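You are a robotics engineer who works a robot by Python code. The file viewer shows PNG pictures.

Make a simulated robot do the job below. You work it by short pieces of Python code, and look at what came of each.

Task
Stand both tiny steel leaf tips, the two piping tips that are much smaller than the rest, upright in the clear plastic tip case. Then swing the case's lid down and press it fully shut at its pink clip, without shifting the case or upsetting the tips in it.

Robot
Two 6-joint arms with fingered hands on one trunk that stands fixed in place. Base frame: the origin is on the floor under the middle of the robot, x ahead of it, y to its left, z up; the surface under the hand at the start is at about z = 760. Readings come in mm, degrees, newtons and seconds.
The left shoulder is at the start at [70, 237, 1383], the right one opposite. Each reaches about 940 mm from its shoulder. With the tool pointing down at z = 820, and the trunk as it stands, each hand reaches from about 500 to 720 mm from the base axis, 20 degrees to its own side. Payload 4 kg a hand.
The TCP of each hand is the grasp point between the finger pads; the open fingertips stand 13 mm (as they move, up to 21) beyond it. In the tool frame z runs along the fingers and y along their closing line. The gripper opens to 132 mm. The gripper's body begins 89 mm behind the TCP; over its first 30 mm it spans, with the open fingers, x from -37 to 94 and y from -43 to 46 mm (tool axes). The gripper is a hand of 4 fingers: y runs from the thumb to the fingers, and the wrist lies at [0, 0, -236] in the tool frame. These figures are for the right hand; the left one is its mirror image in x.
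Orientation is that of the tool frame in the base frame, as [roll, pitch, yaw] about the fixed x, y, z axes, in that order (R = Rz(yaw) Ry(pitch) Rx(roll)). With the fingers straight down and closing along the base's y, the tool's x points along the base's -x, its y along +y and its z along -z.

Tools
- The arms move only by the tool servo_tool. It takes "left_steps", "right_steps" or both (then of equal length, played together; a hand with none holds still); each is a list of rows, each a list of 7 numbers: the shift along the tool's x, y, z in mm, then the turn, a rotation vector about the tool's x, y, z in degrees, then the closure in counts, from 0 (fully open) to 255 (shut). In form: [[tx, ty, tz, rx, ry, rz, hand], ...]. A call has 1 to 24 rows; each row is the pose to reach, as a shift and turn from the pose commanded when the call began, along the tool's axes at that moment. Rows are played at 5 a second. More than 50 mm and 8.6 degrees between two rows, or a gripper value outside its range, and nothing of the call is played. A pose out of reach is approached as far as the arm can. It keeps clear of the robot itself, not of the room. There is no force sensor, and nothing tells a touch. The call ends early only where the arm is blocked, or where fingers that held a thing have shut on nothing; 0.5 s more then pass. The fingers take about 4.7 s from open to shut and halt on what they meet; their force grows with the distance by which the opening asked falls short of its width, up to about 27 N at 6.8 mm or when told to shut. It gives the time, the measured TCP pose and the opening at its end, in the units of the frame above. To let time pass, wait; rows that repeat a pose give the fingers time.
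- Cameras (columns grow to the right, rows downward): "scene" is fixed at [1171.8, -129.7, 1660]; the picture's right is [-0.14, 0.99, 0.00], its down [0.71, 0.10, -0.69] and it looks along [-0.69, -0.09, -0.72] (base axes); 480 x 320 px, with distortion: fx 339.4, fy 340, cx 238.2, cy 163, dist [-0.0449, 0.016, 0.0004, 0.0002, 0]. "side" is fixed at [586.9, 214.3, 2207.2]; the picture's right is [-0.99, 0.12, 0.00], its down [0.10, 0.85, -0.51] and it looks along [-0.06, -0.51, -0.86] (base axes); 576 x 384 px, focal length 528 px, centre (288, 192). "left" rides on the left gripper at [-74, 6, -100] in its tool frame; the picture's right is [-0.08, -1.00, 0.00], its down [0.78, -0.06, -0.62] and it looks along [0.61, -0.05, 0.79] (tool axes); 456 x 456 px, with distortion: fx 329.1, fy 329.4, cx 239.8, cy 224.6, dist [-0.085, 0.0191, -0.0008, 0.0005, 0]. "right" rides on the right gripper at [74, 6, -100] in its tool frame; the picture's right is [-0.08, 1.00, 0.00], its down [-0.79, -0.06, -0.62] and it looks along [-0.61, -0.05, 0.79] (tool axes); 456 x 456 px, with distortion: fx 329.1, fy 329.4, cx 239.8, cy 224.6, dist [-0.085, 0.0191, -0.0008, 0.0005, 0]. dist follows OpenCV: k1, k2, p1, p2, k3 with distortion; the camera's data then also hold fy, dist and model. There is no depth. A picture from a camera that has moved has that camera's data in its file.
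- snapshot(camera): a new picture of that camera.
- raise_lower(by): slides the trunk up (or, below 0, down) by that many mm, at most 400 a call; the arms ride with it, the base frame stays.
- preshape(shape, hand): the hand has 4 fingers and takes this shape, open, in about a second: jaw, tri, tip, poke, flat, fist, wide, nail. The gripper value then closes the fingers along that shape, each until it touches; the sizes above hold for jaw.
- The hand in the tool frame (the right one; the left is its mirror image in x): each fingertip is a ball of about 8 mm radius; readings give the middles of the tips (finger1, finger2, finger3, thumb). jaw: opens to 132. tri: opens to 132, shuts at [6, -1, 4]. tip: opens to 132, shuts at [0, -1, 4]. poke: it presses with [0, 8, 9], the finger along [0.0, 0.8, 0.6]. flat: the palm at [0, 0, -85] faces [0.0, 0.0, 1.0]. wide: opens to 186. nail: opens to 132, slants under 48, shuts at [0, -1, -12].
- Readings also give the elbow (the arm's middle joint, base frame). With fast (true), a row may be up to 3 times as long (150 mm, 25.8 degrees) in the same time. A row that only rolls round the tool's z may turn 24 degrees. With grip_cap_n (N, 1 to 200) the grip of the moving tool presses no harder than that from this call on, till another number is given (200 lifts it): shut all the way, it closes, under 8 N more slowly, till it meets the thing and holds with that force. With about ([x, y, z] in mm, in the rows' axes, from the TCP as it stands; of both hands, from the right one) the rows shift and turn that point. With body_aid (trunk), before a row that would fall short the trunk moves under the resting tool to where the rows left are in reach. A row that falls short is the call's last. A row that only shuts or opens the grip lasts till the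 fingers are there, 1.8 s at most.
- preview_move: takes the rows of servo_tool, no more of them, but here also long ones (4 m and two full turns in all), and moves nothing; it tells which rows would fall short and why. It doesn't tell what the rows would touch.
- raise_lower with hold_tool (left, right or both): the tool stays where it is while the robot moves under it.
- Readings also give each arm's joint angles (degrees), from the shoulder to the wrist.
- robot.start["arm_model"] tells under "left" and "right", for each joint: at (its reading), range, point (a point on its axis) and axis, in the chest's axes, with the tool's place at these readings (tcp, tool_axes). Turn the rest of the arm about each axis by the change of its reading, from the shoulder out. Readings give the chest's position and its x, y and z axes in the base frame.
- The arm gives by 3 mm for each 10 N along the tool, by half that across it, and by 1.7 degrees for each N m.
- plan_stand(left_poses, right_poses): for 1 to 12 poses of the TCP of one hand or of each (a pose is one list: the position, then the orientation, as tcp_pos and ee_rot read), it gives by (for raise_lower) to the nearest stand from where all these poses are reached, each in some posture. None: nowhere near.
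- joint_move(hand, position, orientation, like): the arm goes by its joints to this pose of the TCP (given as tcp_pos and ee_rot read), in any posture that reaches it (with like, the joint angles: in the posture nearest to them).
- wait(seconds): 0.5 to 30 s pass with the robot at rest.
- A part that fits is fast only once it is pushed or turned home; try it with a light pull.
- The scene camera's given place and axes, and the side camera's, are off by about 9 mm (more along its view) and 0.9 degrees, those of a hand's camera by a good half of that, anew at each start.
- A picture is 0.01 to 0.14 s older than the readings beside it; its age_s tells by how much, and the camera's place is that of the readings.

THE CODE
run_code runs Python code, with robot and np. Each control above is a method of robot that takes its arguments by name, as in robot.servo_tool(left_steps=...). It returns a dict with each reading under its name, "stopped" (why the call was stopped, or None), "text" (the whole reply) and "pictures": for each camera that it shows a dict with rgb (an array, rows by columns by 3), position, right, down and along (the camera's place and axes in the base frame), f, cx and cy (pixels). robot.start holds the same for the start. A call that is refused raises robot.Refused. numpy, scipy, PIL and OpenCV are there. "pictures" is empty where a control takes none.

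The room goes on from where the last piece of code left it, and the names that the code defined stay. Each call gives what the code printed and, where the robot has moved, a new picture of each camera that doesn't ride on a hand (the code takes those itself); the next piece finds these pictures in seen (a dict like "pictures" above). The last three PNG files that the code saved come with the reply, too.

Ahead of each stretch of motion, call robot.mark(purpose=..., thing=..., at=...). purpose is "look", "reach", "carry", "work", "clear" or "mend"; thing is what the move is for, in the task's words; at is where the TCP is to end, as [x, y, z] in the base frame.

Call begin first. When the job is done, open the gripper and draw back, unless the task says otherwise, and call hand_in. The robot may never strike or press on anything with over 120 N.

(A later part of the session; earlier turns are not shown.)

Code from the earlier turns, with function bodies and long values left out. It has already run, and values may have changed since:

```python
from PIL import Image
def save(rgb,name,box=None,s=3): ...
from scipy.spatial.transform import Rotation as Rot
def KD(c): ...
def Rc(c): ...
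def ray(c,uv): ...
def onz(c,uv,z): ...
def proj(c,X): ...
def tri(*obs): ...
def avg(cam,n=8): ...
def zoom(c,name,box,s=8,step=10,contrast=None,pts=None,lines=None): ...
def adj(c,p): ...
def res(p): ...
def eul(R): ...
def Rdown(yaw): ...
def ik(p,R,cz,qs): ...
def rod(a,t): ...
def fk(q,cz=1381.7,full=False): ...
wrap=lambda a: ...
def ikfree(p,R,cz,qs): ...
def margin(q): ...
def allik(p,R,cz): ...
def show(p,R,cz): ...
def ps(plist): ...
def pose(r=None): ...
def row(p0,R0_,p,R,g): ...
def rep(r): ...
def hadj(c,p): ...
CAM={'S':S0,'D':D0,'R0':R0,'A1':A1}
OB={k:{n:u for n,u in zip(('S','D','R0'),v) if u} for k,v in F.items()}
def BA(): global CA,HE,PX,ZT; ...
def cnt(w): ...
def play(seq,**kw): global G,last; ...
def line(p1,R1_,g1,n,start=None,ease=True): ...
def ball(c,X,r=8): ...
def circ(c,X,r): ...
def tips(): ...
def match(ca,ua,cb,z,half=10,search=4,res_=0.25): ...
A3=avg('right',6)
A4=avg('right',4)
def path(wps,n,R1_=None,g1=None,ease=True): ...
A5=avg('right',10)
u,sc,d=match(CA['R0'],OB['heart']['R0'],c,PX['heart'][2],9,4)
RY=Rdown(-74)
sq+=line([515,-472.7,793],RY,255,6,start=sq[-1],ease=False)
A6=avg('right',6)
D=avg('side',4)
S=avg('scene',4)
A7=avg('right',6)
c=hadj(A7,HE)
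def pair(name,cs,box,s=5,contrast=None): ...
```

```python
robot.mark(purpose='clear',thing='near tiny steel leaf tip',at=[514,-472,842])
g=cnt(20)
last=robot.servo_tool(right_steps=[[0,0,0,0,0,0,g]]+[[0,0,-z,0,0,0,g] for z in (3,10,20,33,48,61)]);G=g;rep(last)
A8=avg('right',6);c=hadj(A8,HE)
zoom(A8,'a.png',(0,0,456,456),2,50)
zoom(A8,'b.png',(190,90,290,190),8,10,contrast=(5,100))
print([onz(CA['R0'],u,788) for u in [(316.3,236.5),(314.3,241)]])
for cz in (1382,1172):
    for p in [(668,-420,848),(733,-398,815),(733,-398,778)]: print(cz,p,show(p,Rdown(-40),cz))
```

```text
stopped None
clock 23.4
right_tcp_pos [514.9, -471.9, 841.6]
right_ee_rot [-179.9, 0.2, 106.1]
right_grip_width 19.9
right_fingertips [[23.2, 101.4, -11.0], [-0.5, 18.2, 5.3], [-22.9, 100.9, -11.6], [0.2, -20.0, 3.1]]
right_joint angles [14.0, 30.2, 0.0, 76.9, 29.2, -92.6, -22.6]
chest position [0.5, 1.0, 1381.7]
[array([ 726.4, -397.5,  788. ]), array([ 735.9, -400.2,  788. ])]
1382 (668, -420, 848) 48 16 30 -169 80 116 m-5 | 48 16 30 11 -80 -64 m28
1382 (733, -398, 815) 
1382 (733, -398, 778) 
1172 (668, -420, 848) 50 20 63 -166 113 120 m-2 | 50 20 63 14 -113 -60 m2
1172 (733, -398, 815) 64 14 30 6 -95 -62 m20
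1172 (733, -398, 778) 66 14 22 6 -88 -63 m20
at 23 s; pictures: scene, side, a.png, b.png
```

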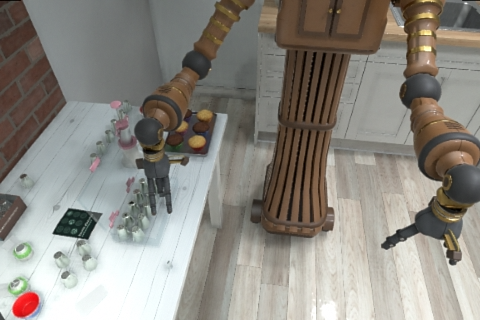

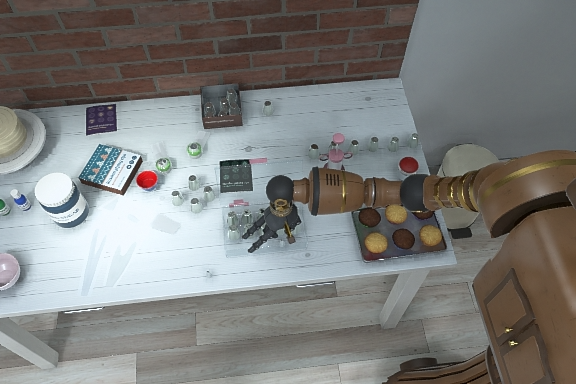

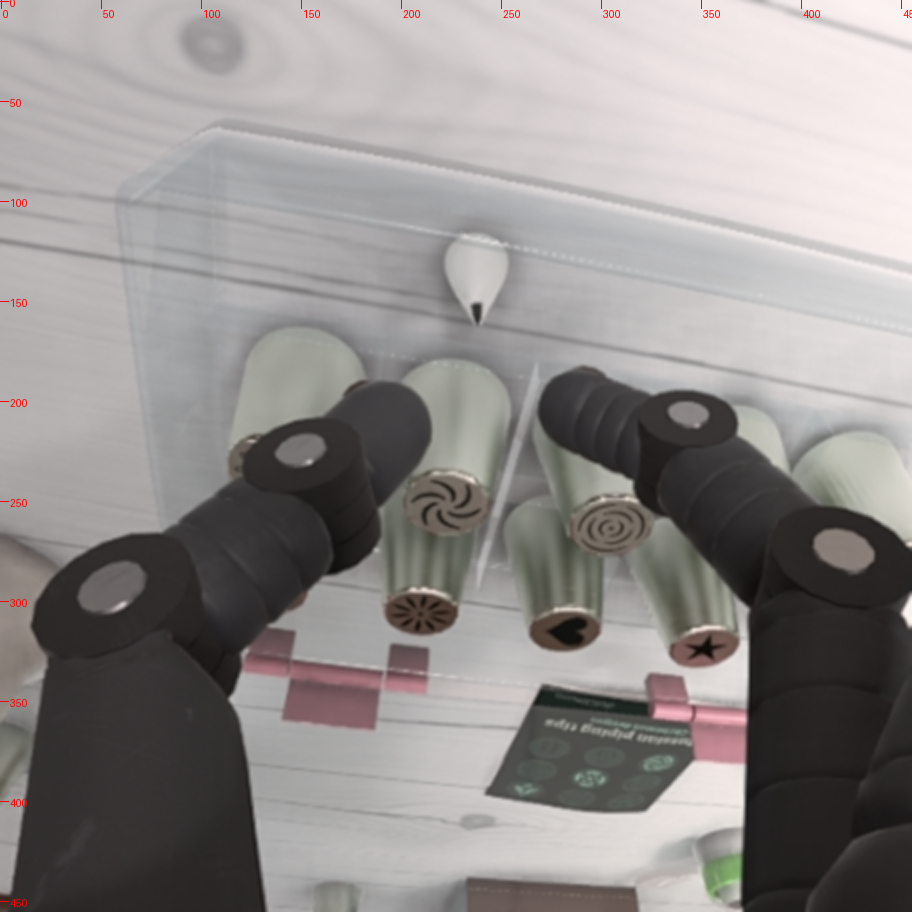

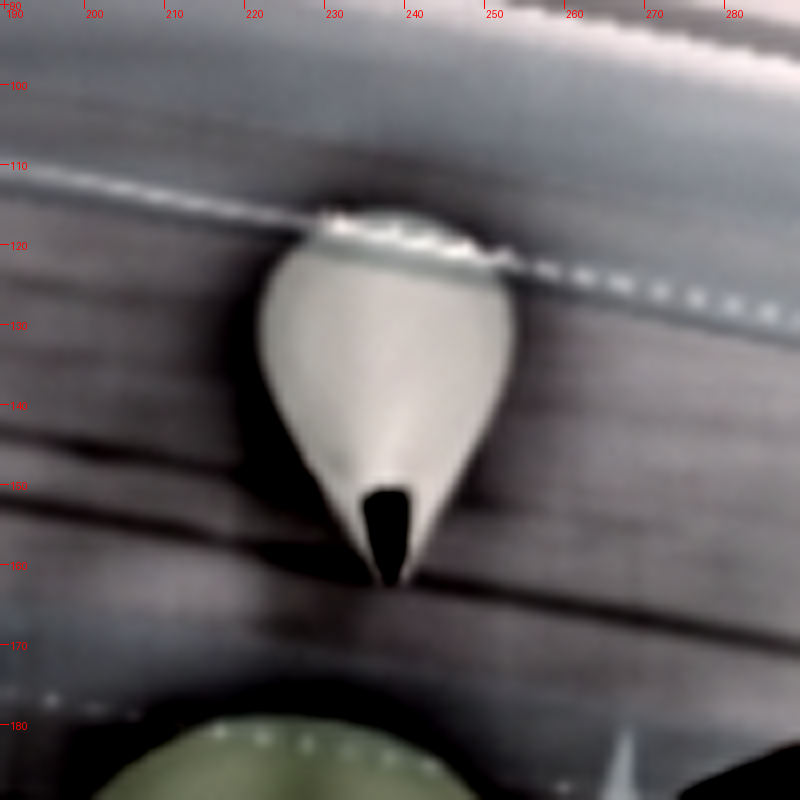

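```python
robot.mark(purpose='reach',thing='far tiny steel leaf tip',at=[733,-398,778])
RF=Rdown(-22)
play(line([673,-413,846],Rdown(-35),cnt(32),10))
last=robot.raise_lower(by=-205,hold_tool='right');print(last['text'])
p_,R_=pose()
print(robot.preview_move(right_steps=[row(p_,R_,[733,-397,815],RF,G),row(p_,R_,[734,-397,777],RF,G)])['text'])
B1=avg('right',4)
zoom(B1,'a.png',(0,0,456,456),2,50,pts=proj(hadj(B1,HE),PX['tip1']))
```

```text
stopped None
clock 26.0
right_tcp_pos [673.9, -412.1, 845.1]
right_ee_rot [179.7, -0.1, 144.9]
right_grip_width 29.9
right_fingertips [[23.2, 101.4, -11.0], [0.4, 22.7, 6.1], [-22.9, 100.9, -11.6], [-0.2, -24.3, 3.3]]
right_joint angles [50.4, 15.2, 0.0, 26.1, 10.3, -77.7, -68.9]
chest position [0.5, 0.9, 1381.7]
clock: 29.4
left_tcp_pos: [698.8, 236.5, 748.6]
left_ee_rot: [180.0, 0.0, -179.9]
left_grip_width: 131.8
left_shape: jaw
left_fingertips: [[-23.8, 74.4, 4.6], [0.1, 74.5, 5.6], [23.4, 73.7, 5.2], [0.1, -76.0, 4.1]]
left_joint angles: [47.8, -0.1, 0.0, 51.6, 0.0, -99.3, 90.1]
left_elbow: [356.5, 235.4, 963.5]
right_tcp_pos: [672.7, -411.6, 846.3]
right_ee_rot: [179.6, -0.1, 144.7]
right_grip_width: 29.9
right_shape: tip
right_fingertips: [[23.2, 101.4, -11.0], [0.4, 22.7, 6.1], [-22.9, 100.9, -11.6], [-0.2, -24.3, 3.3]]
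right_joint angles: [49.9, 18.8, 0.0, 61.1, 13.4, -111.9, -64.3]
right_elbow: [351.0, -350.2, 983.2]
trunk travel left (down, up): [-660.0, 280.0]
chest position: [0.1, 0.2, 1177.4]
chest axes: [[1.0, -0.0001, -0.0005], [0.0001, 1.0, 0.0], [0.0005, 0.0, 1.0]]
every row is in reach
right fingertips at the last pose, as now bent (base frame): [[751.0, -296.0, 787.0], [743.0, -377.0, 771.0], [793.0, -313.0, 787.0], [725.0, -422.0, 773.0]]
at 29 s; pictures: scene, side, a.png
```

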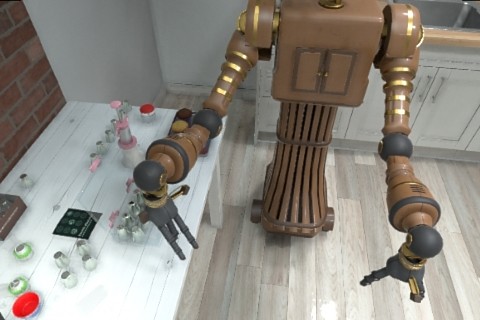

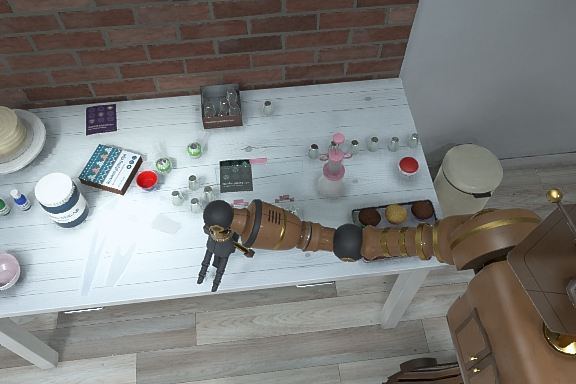

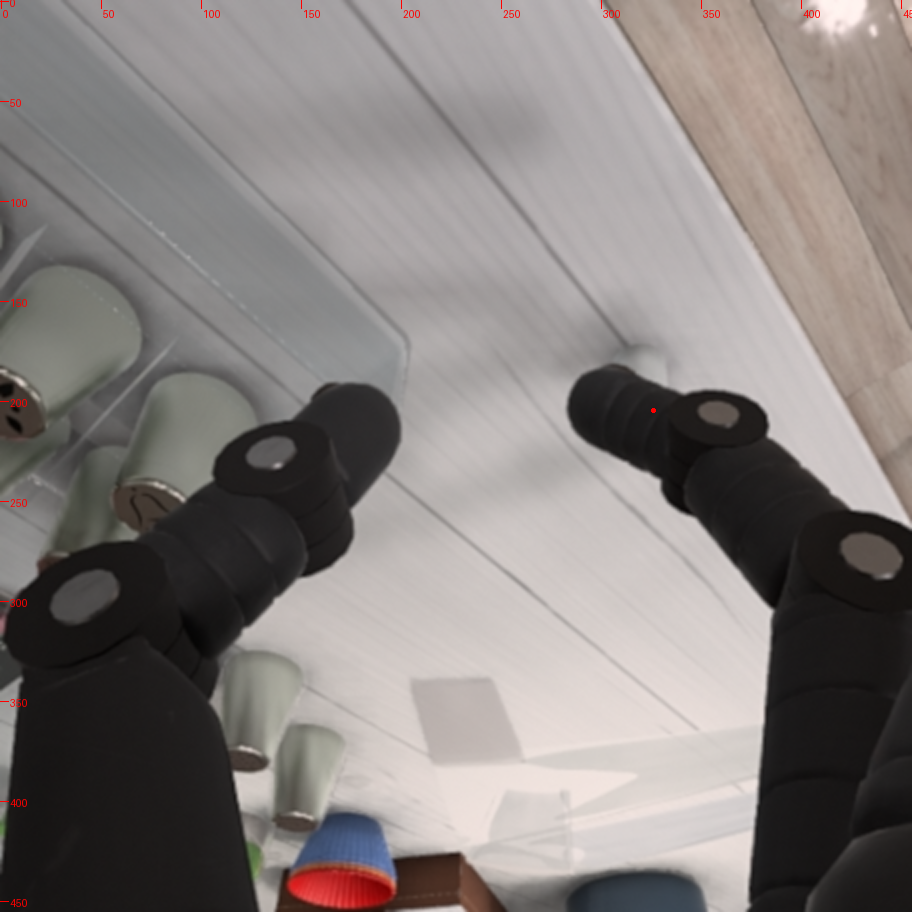

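```python
play(path([(715,-402,836),(733.5,-397,811)],7,RF))
B2=avg('right',6);c=hadj(B2,HE)
zoom(B2,'b.png',(170,110,320,250),7,10,lines=[circ(c,[732.8,-398.9,ZT],8.8)],pts=proj(c,[732.8,-398.9,790.3]))
print(PX['tip2'])
```

```text
stopped None
clock 31.3
right_tcp_pos [733.3, -399.1, 809.0]
right_ee_rot [180.0, 0.0, 158.1]
right_grip_width 29.9
right_fingertips [[23.2, 101.4, -11.0], [0.4, 22.7, 6.1], [-22.9, 100.9, -11.6], [-0.2, -24.3, 3.3]]
right_joint angles [65.5, 13.7, 0.0, 26.6, 5.6, -92.6, -80.4]
chest position [-0.0, 0.1, 1177.6]
[ 347.  -411.   790.9]
at 31 s; pictures: scene, side, b.png
```

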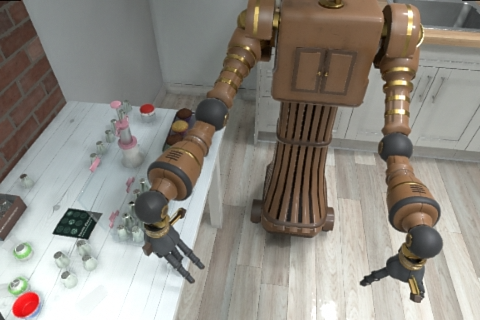

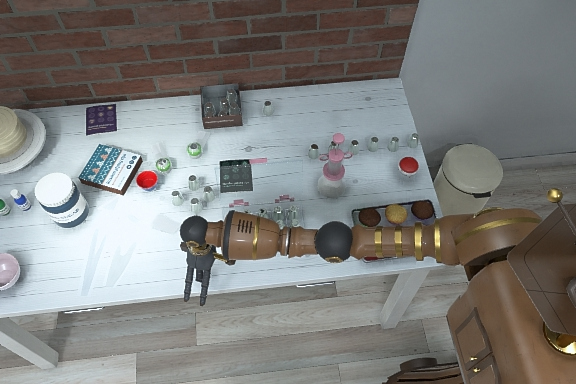

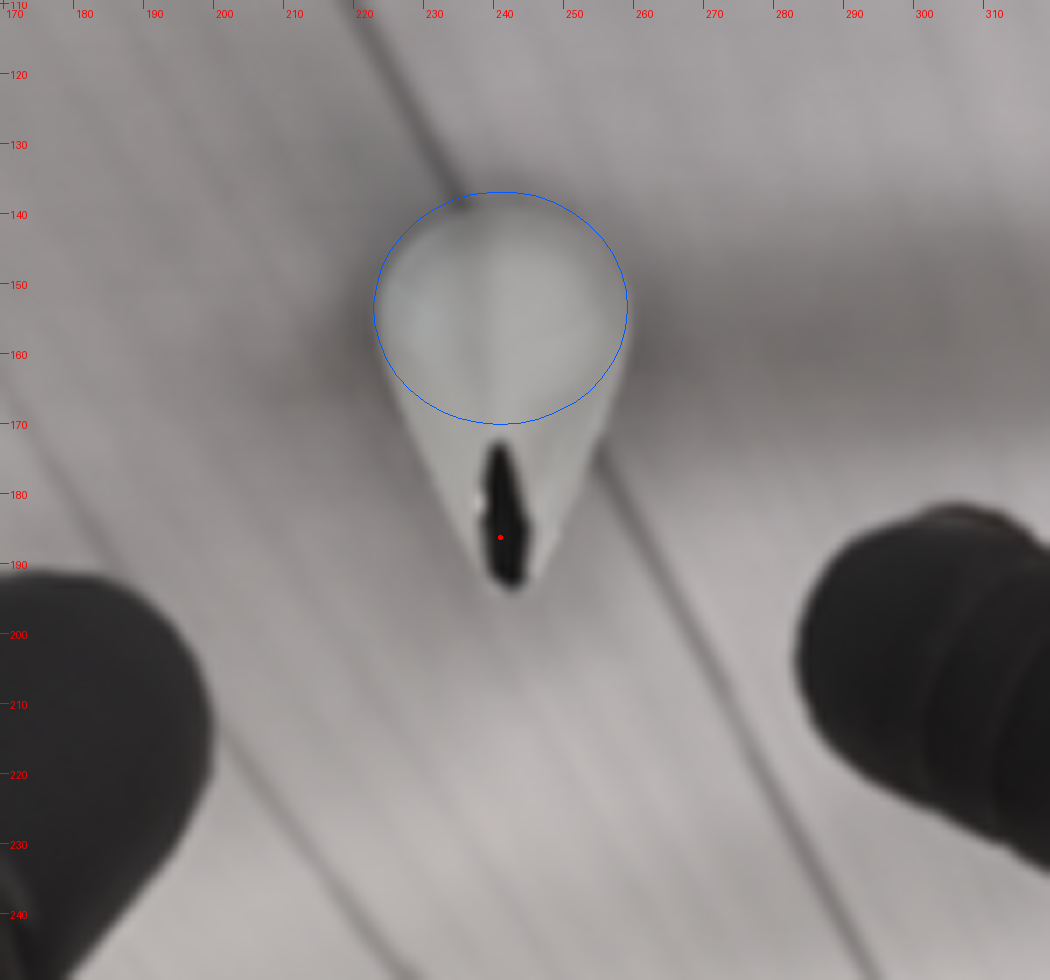

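```python
play(line([733.6,-397.2,778.4],RF,cnt(28),5))
B3=avg('right',6);c=hadj(B3,HE)
pair('a.png',[A3,A4,B3],(195,155,285,255),5)
```

```text
stopped None
clock 32.6
right_tcp_pos [734.2, -395.3, 779.9]
right_ee_rot [180.0, 0.0, 158.0]
right_grip_width 28.0
right_fingertips [[23.2, 101.4, -11.0], [0.4, 22.7, 6.1], [-22.9, 100.9, -11.6], [-0.1, -23.8, 4.6]]
right_joint angles [67.8, 13.2, 0.0, 17.2, 5.0, -85.5, -80.8]
chest position [0.1, 0.1, 1177.6]
at 33 s; pictures: scene, side, t.png, a.png
```

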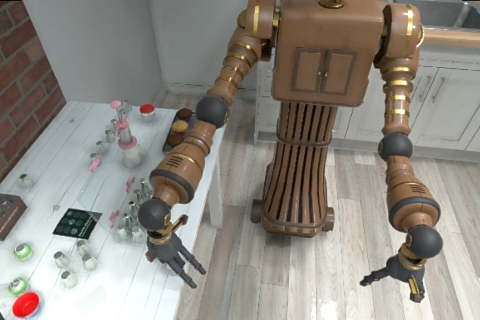

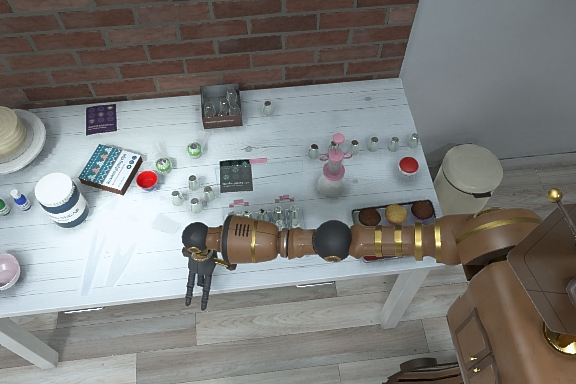

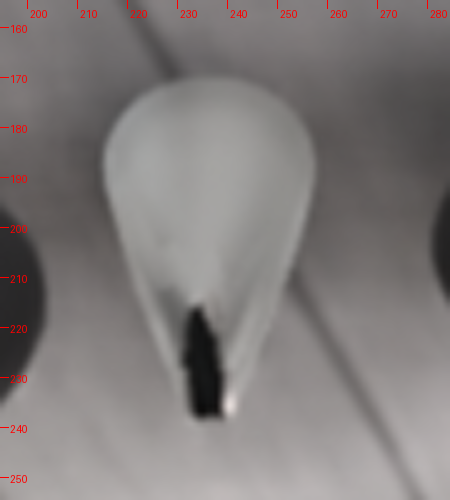

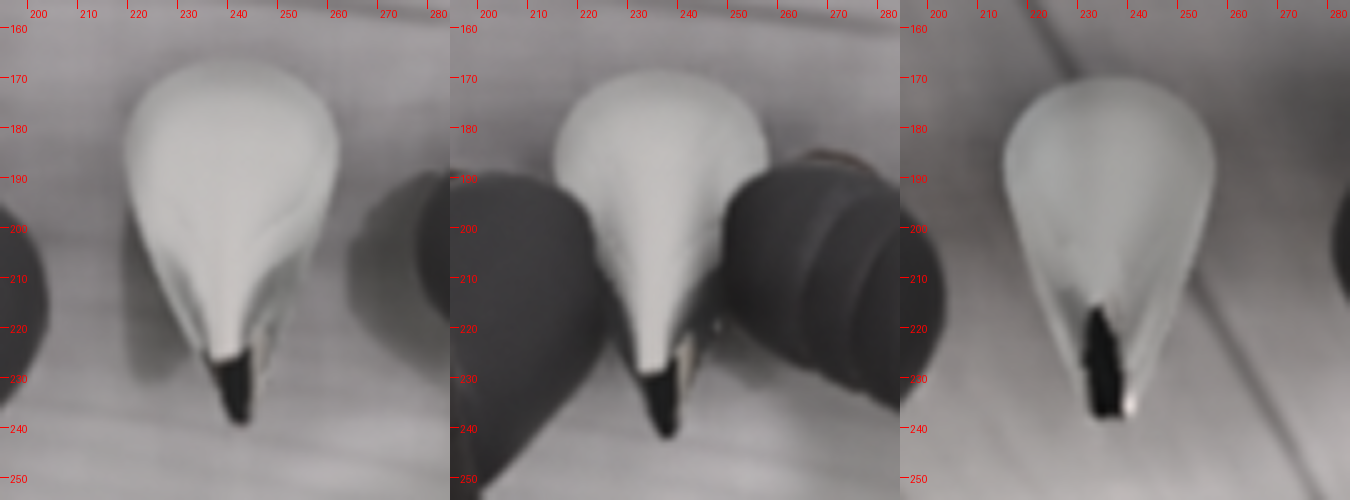

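```python
last=robot.servo_tool(right_steps=[[0,-0.3,0,0,0,0,cnt(24)],[0,-0.3,0,0,0,0,255]],grip_cap_n=4);G=255;rep(last)
B4=avg('right',4)
pair('a.png',[A4,B3,B4],(195,155,285,255),5)
for cz in (1235,1245,1255):
    for p in [(733,-396,778+cz-1177),(680,-440,848),(625,-472,845),(625,-472,781)]: print(cz,p,show(p,Rdown(-85),cz))
c=hadj(B1,HE);print(onz(c,(203.5,168),ZT),onz(c,(203,190),ZT))
print([onz(CA['R0'],u,812.5) for u in [(284,226),(240,229),(195,232.5)]])
```

```text
stopped None
clock 34.6
right_tcp_pos [733.8, -396.9, 779.7]
right_ee_rot [180.0, 0.0, 158.0]
right_grip_width 7.1
right_fingertips [[22.3, 96.2, -6.8], [0.5, 10.0, 5.7], [-23.2, 95.4, -5.9], [-0.4, -13.5, 2.8]]
right_joint angles [67.6, 13.3, 0.0, 17.4, 5.0, -85.6, -80.9]
chest position [-0.1, 0.2, 1177.6]
1235 (733, -396, 836) 66 13 20 5 -87 -18 m18
1235 (680, -440, 848) 50 20 51 -167 102 162 m-3 | 50 20 51 13 -102 -18 m13
1235 (625, -472, 845) -70 153 66 -13 42 159 m-6 | -70 153 66 167 -42 -21 m-6 | 39 27 66 -159 107 164 m5 | 39 27 66 21 -107 -16 m8
1235 (625, -472, 781) 37 25 59 -160 99 162 m4 | 37 25 59 20 -98 -18 m17
1245 (733, -396, 846) 66 13 20 5 -87 -18 m18
1245 (680, -440, 848) 50 20 50 -167 101 162 m-3 | 50 20 49 13 -101 -18 m14
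1245 (625, -472, 845) -72 154 65 -12 42 159 m-7 | -72 154 65 168 -42 -21 m-7 | 39 26 65 -159 106 164 m5 | 39 26 65 21 -106 -16 m9
1245 (625, -472, 781) 37 25 58 -160 97 162 m4 | 37 25 58 19 -97 -18 m18
1255 (733, -396, 856) 66 13 20 5 -87 -18 m18
1255 (680, -440, 848) 49 20 48 -167 99 162 m-3 | 49 20 48 13 -99 -18 m16
1255 (625, -472, 845) -73 154 64 -11 41 158 m-7 | -73 154 64 169 -41 -22 m-7 | 39 26 64 -159 105 164 m5 | 39 26 64 21 -105 -16 m10
1255 (625, -472, 781) 37 24 56 -161 96 162 m3 | 37 24 56 19 -95 -18 m20
[ 678.1 -448.5  760.2] [ 689.6 -460.   760.2]
[array([ 680.3, -453.2,  812.5]), array([ 680.3, -519.6,  812.5]), array([ 681.3, -588.7,  812.5])]
at 35 s; pictures: scene, side, t.png, a.png
```

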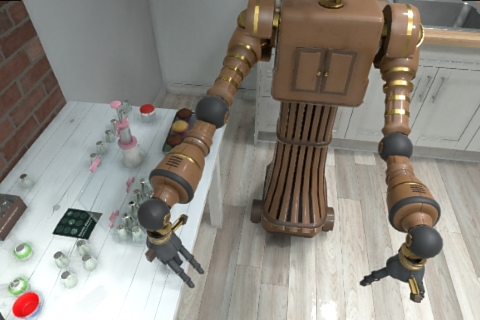

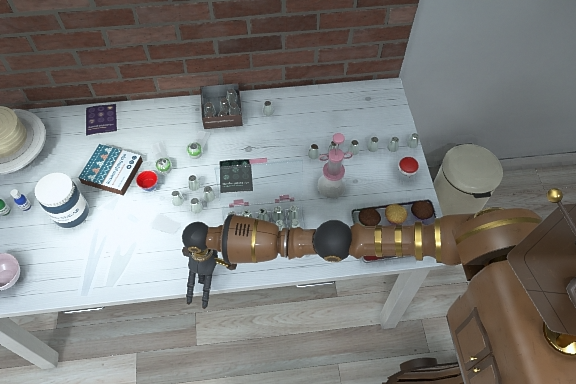

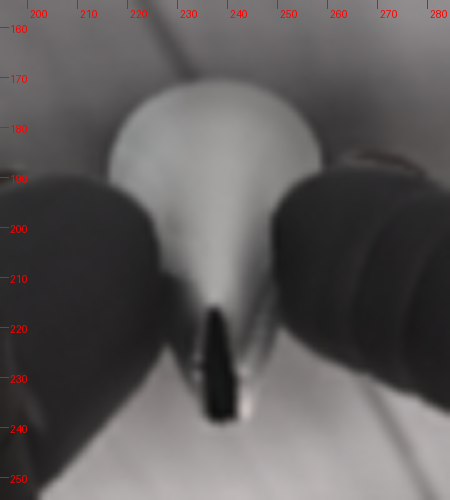

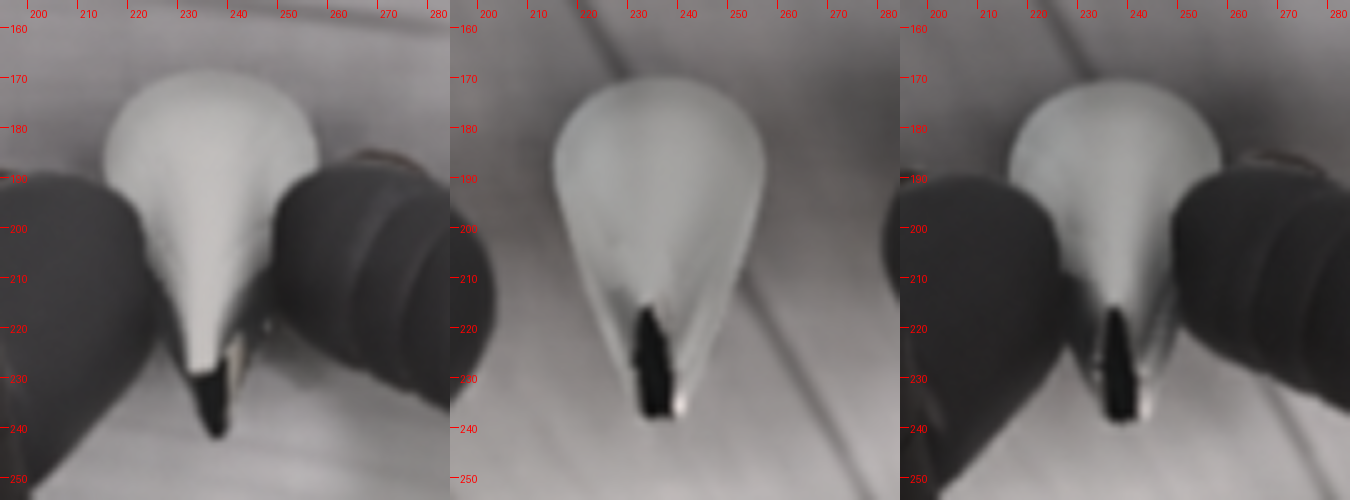

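```python
def gam(c,g=0.5):
    c=dict(c);c['rgb']=255*(np.asarray(c['rgb'])/255)**g;return c
TC={'position':np.array([74,6,-100.])}
p7=np.array([513.8,-473.9,793.0]);R7=Rot.from_euler('xyz',[180.0,0.1,105.6],degrees=True).as_matrix()
c=hadj(A6,HE)
TC=dict(c);TC['position']=R7.T@(c['position']-p7)
for k in('right','down','along'):TC[k]=R7.T@c[k]
print(TC['position'])
L=[ball(TC,np.array(x,float),r) for x,r in [((-23,88,-1),8),((-23,67,-32),9),((-23,52,-55),9),((0,34,-32),9),((0,-36,-32),10)]]
zoom(gam(A6),'a.png',(0,150,456,456),3,20,lines=L)
S=avg('scene',6);S=dict(CA['S'],rgb=S['rgb'])
p_,R_=pose()
zoom(gam(S,.7),'b.png',(135,220,215,295),12,10,pts=proj(S,np.r_[tips(),p_+np.array([[-23,73,-32],[0,34,-32],[-23,30,-88]])@R_.T]))
```

```text
[ 72.2   4.8 -96.7]
at 35 s; pictures: a.png, b.png
```

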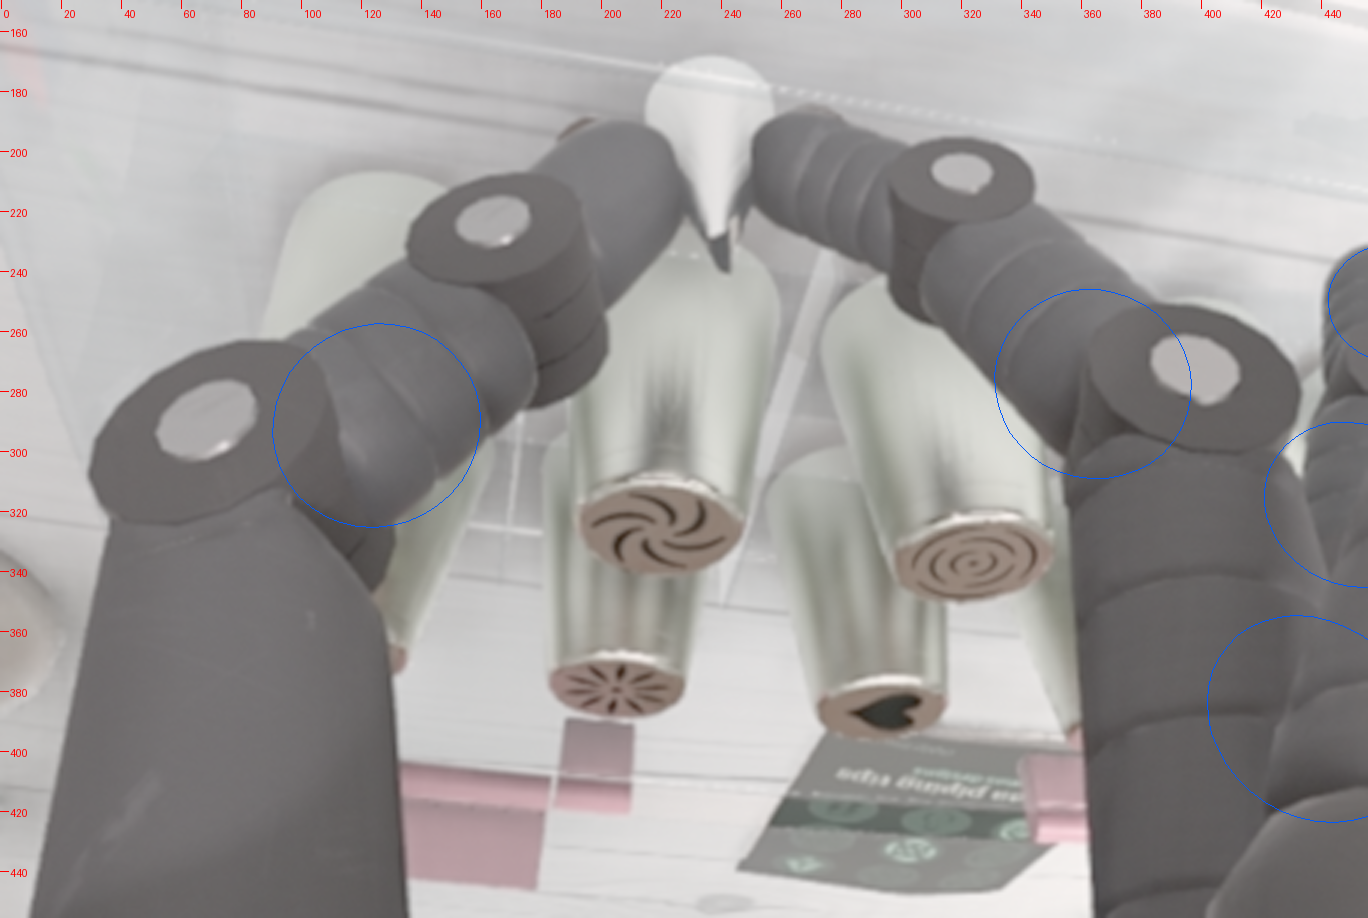

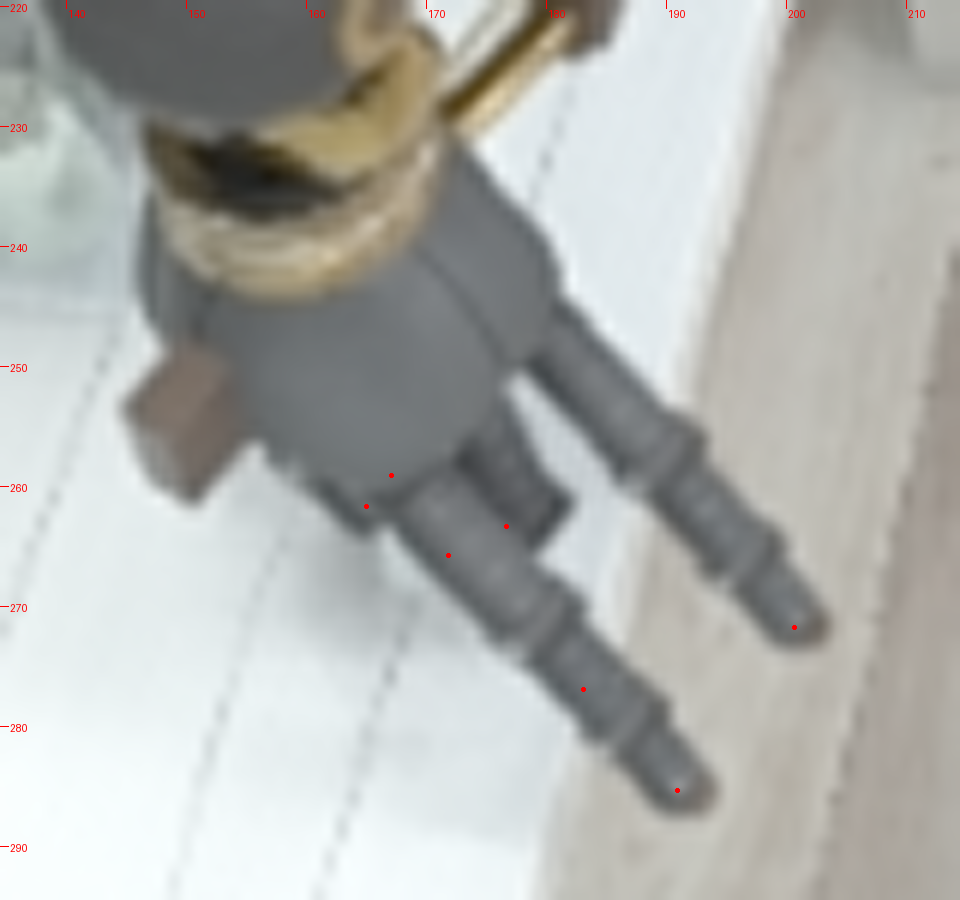

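```python
robot.mark(purpose='carry',thing='far tiny steel leaf tip into the tip case',at=[624,-472,781])
last=robot.raise_lower(by=68);rep(last)
assert last['right_grip_width']>4
RY=Rdown(-82)
play(line([624,-472,845],RY,255,12))
B5=avg('right',6);c=hadj(B5,HE)
def caselines(c):
    return [proj(c,[[x,-447,812.5] for x in range(540,680,10)]+[[679.5,y,812.5] for y in range(-450,-590,-10)]),proj(c,[[x,-446.3,ZT] for x in range(520,680,10)]+[[678.5,y,ZT] for y in range(-450,-590,-10)])]
zoom(B5,'a.png',(0,0,456,456),2,50,lines=caselines(c))
zoom(B5,'b.png',(200,40,456,260),4,20,contrast=(25,100))
print(tips())
```

```text
stopped None
clock 36.0
right_tcp_pos [734.0, -396.1, 847.5]
right_ee_rot [180.0, 0.0, 158.1]
right_grip_width 7.3
right_fingertips [[23.3, 90.1, -2.0], [0.5, 10.0, 5.7], [-22.3, 90.0, -1.7], [-0.4, -13.5, 2.8]]
right_joint angles [67.5, 13.3, 0.0, 17.7, 5.0, -85.8, -80.9]
chest position [1.1, -0.3, 1244.9]
stopped None
clock 38.8
right_tcp_pos [624.1, -472.4, 846.3]
right_ee_rot [180.0, 0.3, 98.2]
right_grip_width 7.3
right_fingertips [[23.3, 90.1, -2.0], [0.5, 10.0, 5.7], [-22.3, 90.0, -1.7], [-0.4, -13.5, 2.8]]
right_joint angles [38.8, 26.3, 0.0, 65.6, 20.8, -106.3, -19.3]
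chest position [0.6, -0.3, 1244.9]
[[ 710.  -436.5  848.2]
 [ 633.9 -470.5  840.6]
 [ 716.4 -481.6  848.1]
 [ 610.8 -474.7  843.5]]
at 39 s; pictures: scene, side, a.png, b.png
```

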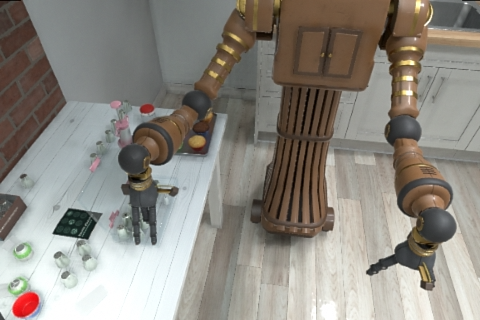

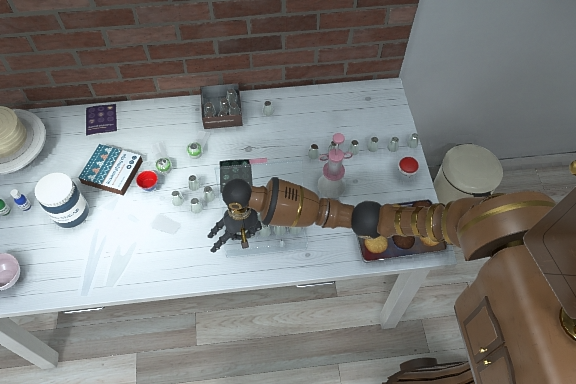

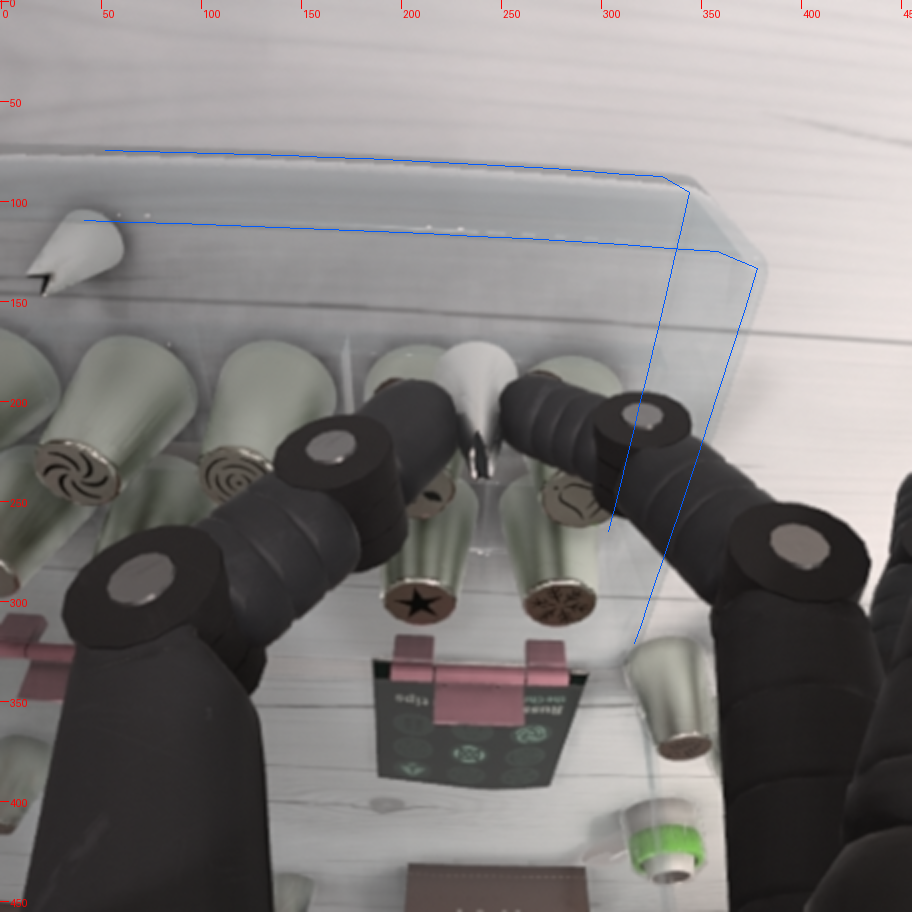

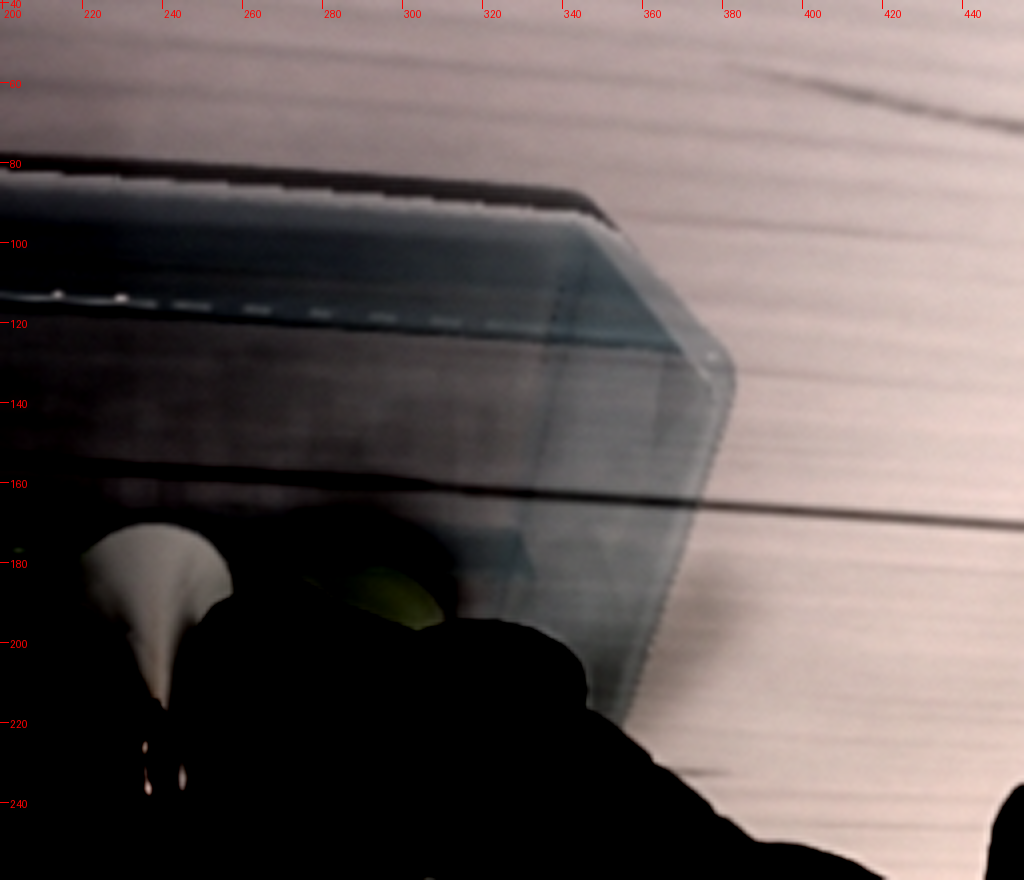

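```python
sq=[(np.array([625.5,-472,z]),RY,255) for z in (841,832,822,812,803,795,789,785,782.5,781.3)]
play(sq)
B6=avg('right',6)
pair('a.png',[B4,B5,B6],(200,155,275,255),6)
for q,cz in [([-16.8,32.6,0,101.5,31.2,-82.8,-7.1],1381.8),([15.5,26.6,0,66.1,25.6,-83.9,-26.6],1381.8),([67.6,13.3,0,17.4,5.0,-85.6,-80.9],1177.6),(last['right_joint angles'],1244.9)]: print(fk(q,cz)[0])
zoom(B6,'b.png',(0,0,456,456),2,50,lines=caselines(hadj(B6,HE)))
```

```text
stopped None
clock 41.1
right_tcp_pos [625.8, -471.6, 783.4]
right_ee_rot [180.0, -0.1, 97.7]
right_grip_width 7.4
right_fingertips [[23.3, 90.1, -2.0], [0.5, 10.0, 5.7], [-22.3, 90.0, -1.7], [-0.4, -13.5, 2.8]]
right_joint angles [37.7, 24.4, 0.0, 57.3, 19.5, -97.2, -20.7]
chest position [-0.1, 0.5, 1244.8]
[ 350.4 -409.1  779.5]
[ 516.1 -471.6  781.7]
[ 734.9 -395.6  780.3]
[ 627.5 -469.9  783.5]
at 41 s; pictures: scene, side, t.png, a.png, b.png
```

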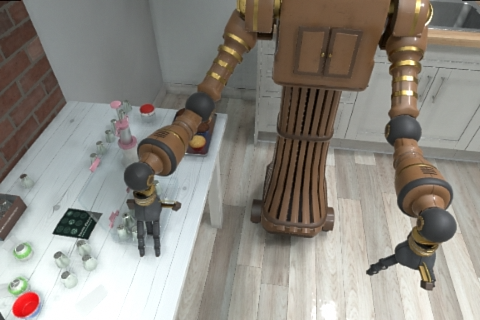

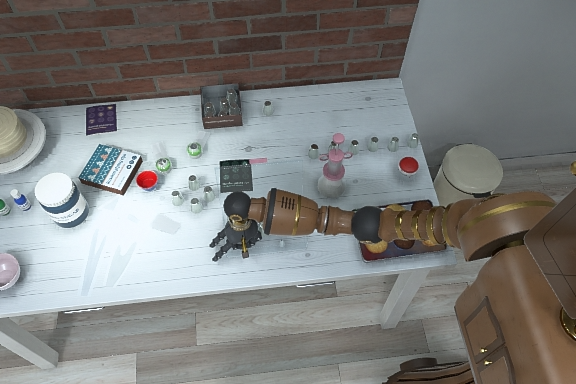

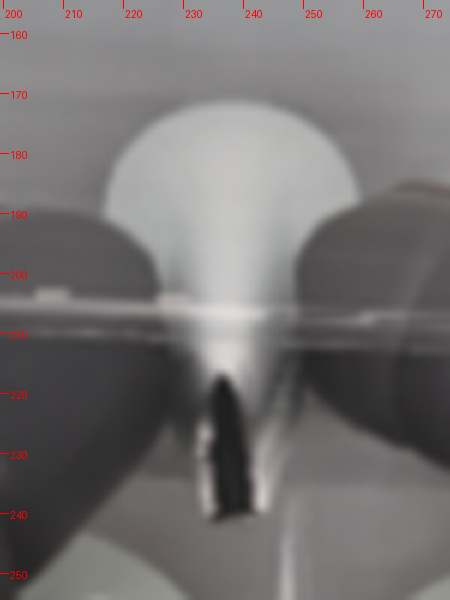

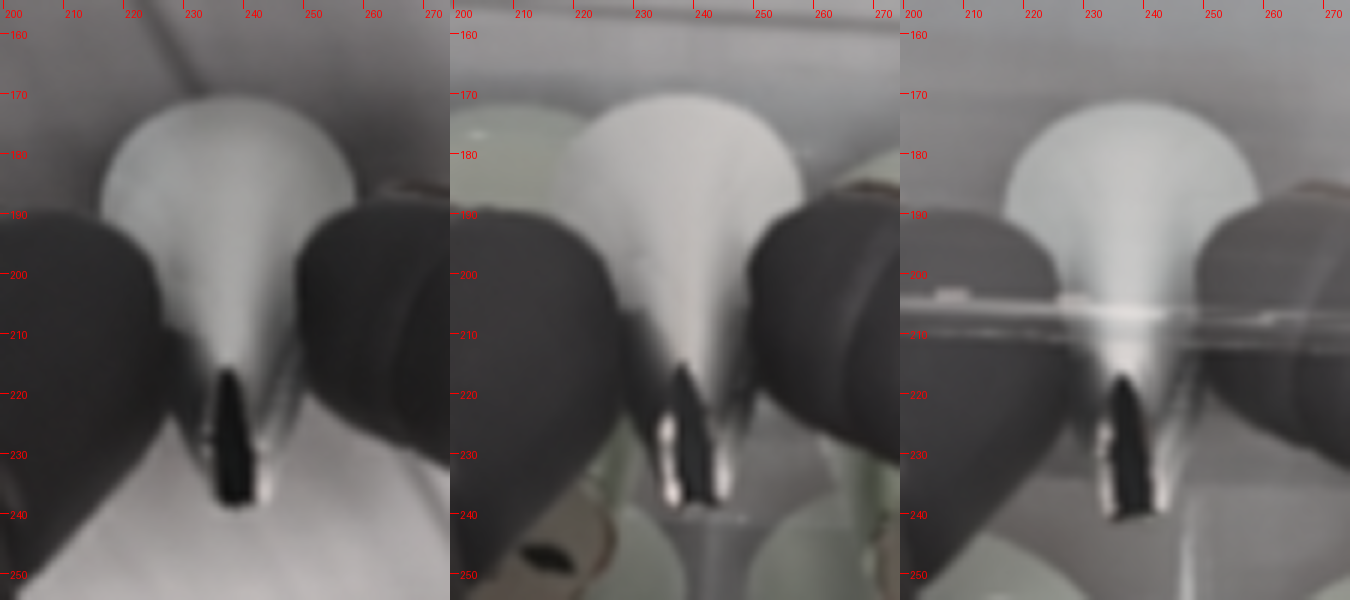

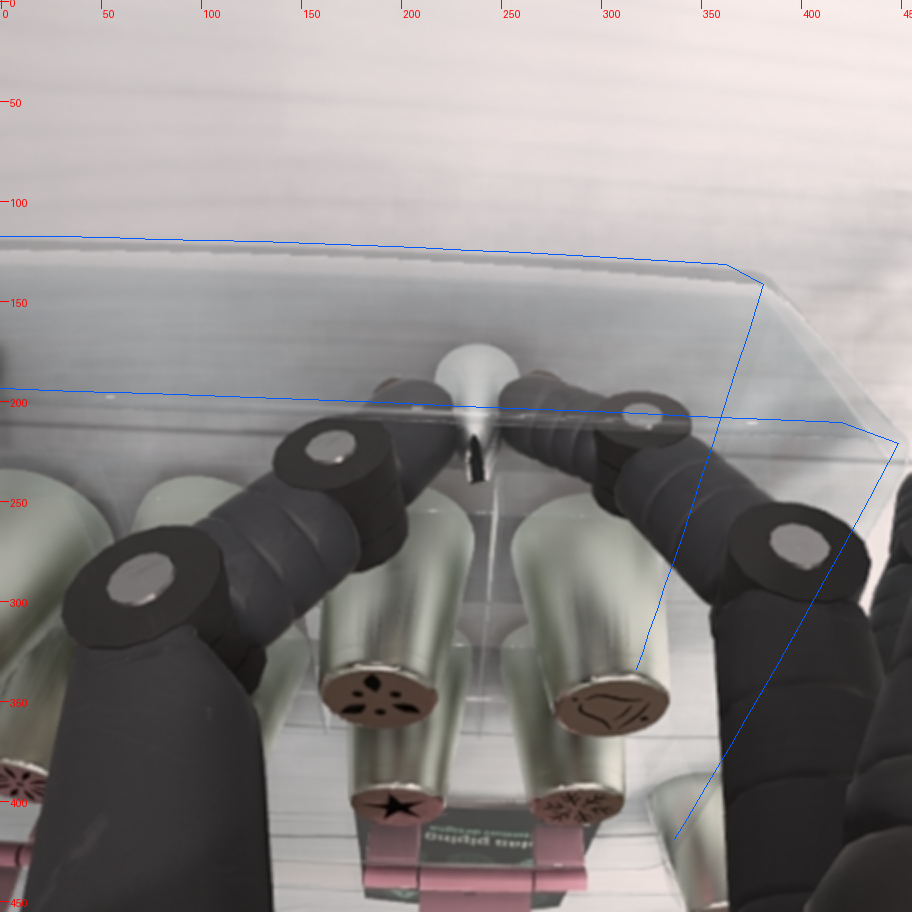

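```python
robot.mark(purpose='clear',thing='far tiny steel leaf tip',at=[625,-472,843])
g=cnt(19)
last=robot.servo_tool(right_steps=[[0,0,0,0,0,0,g]]+[[0,0,-z,0,0,0,g] for z in (3,10,20,33,48,61)]);G=g;rep(last)
B7=avg('right',6);c=hadj(B7,HE)
zoom(B7,'a.png',(0,0,456,456),2,50,lines=caselines(c))
def RL(phi,yaw=-180): return Rot.from_euler('x',-phi,degrees=True).as_matrix()@Rdown(yaw)
print(RL(45))
HY,HZ=-597,816
def arc(th,r=158,n=0,x=559):
    t=np.radians(th);return np.array([x,HY+r*np.cos(t)-n*np.sin(t),HZ+r*np.sin(t)+n*np.cos(t)])
for cz in (1300,1350,1400):
    print(cz,'above',show((559,-640,1010),RL(0),cz))
    for th,ph in [(106,0),(80,10),(50,25),(20,40),(0,50),(0,0)]:
        print('  ',th,ph,show(arc(th),RL(ph),cz))
```

```text
stopped None
clock 43.8
right_tcp_pos [623.4, -471.9, 842.5]
right_ee_rot [180.0, -0.1, 97.7]
right_grip_width 17.9
right_fingertips [[23.1, 101.0, -10.2], [-0.1, 16.8, 5.7], [-22.6, 101.5, -11.0], [0.2, -18.6, 4.5]]
right_joint angles [38.9, 26.4, 0.0, 64.7, 21.2, -105.7, -19.1]
chest position [0.4, 0.0, 1244.7]
[[ 1.   0.   0. ]
 [ 0.  -0.7 -0.7]
 [ 0.   0.7 -0.7]]
1300 above -57 133 61 -29 57 -115 m9 | -57 133 61 151 -57 65 m9 | 44 47 61 -146 111 -113 m4 | 44 47 61 34 -111 67 m4
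   106 0 -63 134 59 -24 53 -118 m3 | -63 134 59 156 -53 62 m3 | 41 46 59 -145 106 -113 m9 | 41 46 59 35 -106 67 m9
   80 10 -54 139 80 -48 43 -89 m8 | -54 139 80 132 -43 91 m8 | 32 41 80 -153 113 -101 m2 | 32 41 80 27 -113 79 m2
   50 25 26 25 91 -3 -115 78 m0
   20 40 20 9 87 147 103 -102 m12 | 20 9 87 -33 -103 78 m12
   0 50 19 3 76 133 92 -94 m23 | 19 3 76 -47 -92 86 m23
   0 0 22 26 78 -155 101 -95 m9 | 22 26 78 25 -101 85 m14
1350 above -64 134 58 -23 53 -118 m2 | -64 134 58 157 -53 62 m2 | 40 46 58 -145 106 -113 m9 | 40 46 58 35 -106 67 m9
   106 0 -72 136 55 -17 50 -122 m-6 | -72 136 55 163 -50 58 m-6 | 38 44 55 -146 100 -114 m15 | 38 44 55 34 -100 66 m15
   80 10 -62 141 77 -44 38 -91 m4 | -62 141 77 136 -38 90 m4 | 29 39 77 -155 107 -102 m8 | 29 39 77 25 -107 78 m8
   50 25 23 23 87 -4 -108 80 m7
   20 40 19 8 80 147 96 -97 m17 | 19 8 80 -33 -96 83 m19
   0 50 20 2 66 132 87 -88 m25 | 20 2 66 -48 -87 92 m25
   0 0 22 24 71 -158 94 -98 m6 | 22 24 71 22 -94 82 m21
1400 above -73 136 54 -15 49 -122 m-7 | -73 136 54 165 -49 58 m-7 | 38 44 54 -146 99 -114 m16 | 38 44 54 34 -99 66 m16
   106 0 37 42 49 -148 94 -116 m16 | 37 42 49 32 -94 64 m21
   80 10 -71 143 72 -38 33 -94 m-5 | -71 143 72 142 -33 86 m-5 | 27 37 72 -157 100 -103 m7 | 27 37 72 23 -100 77 m15
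   50 25 21 21 82 -5 -101 81 m14
   20 40 19 7 72 147 90 -93 m17 | 19 7 72 -33 -90 88 m25
   0 50 22 2 54 131 80 -80 m25 | 22 2 54 -49 -80 100 m25
   0 0 22 22 62 -160 86 -100 m4 | 22 22 62 20 -86 80 m29
at 44 s; pictures: scene, side, a.png
```

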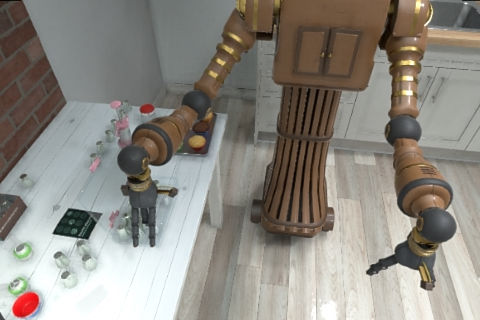

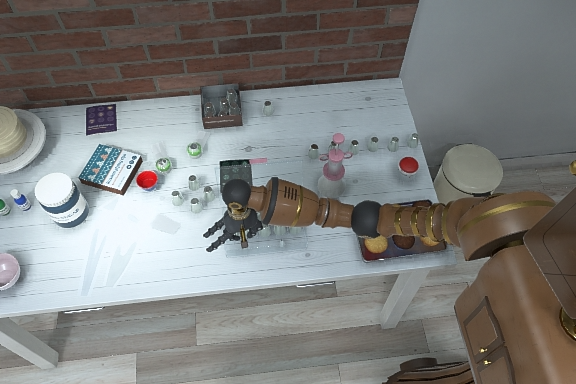

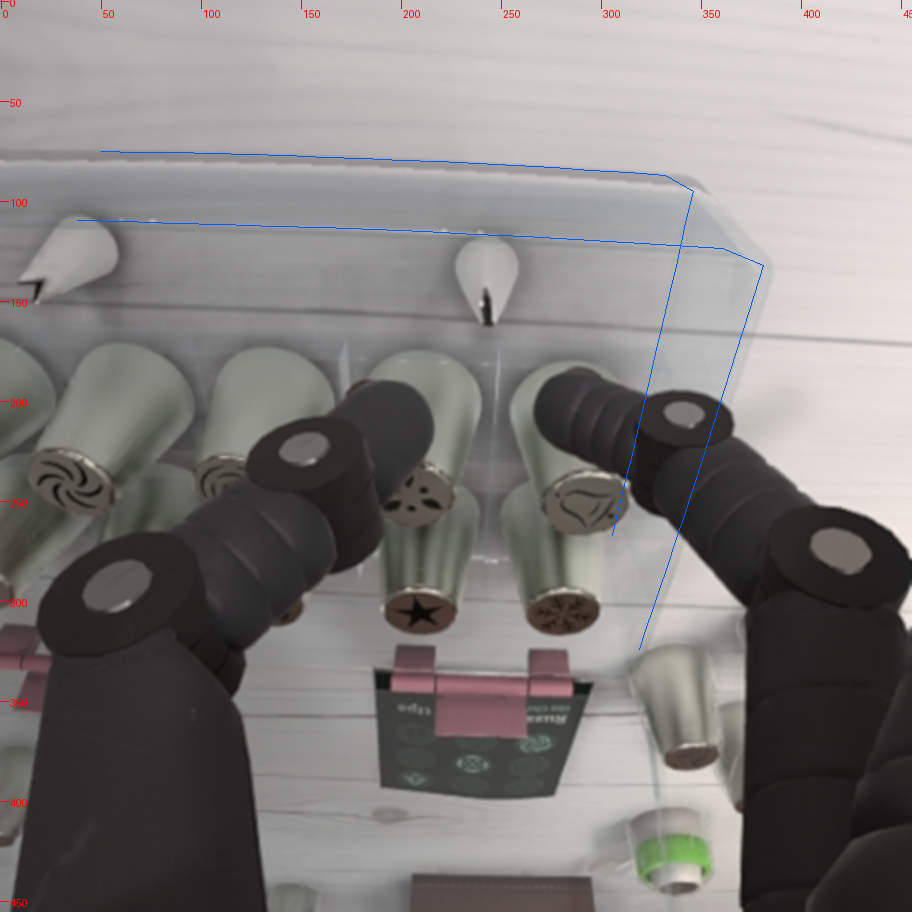

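```python
robot.mark(purpose='reach',thing="the case's lid at its pink clip",at=[559,-641,972])
last=robot.raise_lower(by=155);rep(last)
C1=avg('right',6)
play(line([559,-640,1015],RL(0),cnt(34),16))
C2=avg('right',6)
zoom(C1,'a.png',(0,0,456,456),2,50,pts=proj(hadj(C1,HE),PX['clip']))
zoom(C2,'b.png',(0,0,456,456),2,50,pts=proj(hadj(C2,HE),PX['clip']))
```

```text
stopped None
clock 46.2
right_tcp_pos [624.9, -473.4, 996.5]
right_ee_rot [180.0, -0.1, 97.7]
right_grip_width 17.9
right_fingertips [[23.1, 100.3, -9.7], [-0.1, 16.8, 5.7], [-22.6, 101.5, -11.0], [0.2, -18.6, 4.5]]
right_joint angles [39.0, 26.3, 0.0, 64.5, 21.2, -105.6, -19.1]
chest position [1.3, 1.1, 1399.2]
stopped None
clock 49.9
right_tcp_pos [559.6, -640.4, 1016.3]
right_ee_rot [179.9, -0.1, -0.1]
right_grip_width 32.8
right_fingertips [[23.1, 100.3, -9.7], [-0.4, 24.3, 5.3], [-22.6, 101.5, -11.0], [0.0, -26.5, 3.7]]
right_joint angles [38.3, 44.0, 0.0, 54.9, 33.6, -100.4, 66.2]
chest position [0.8, -0.1, 1399.3]
at 50 s; pictures: scene, side, a.png, b.png
```

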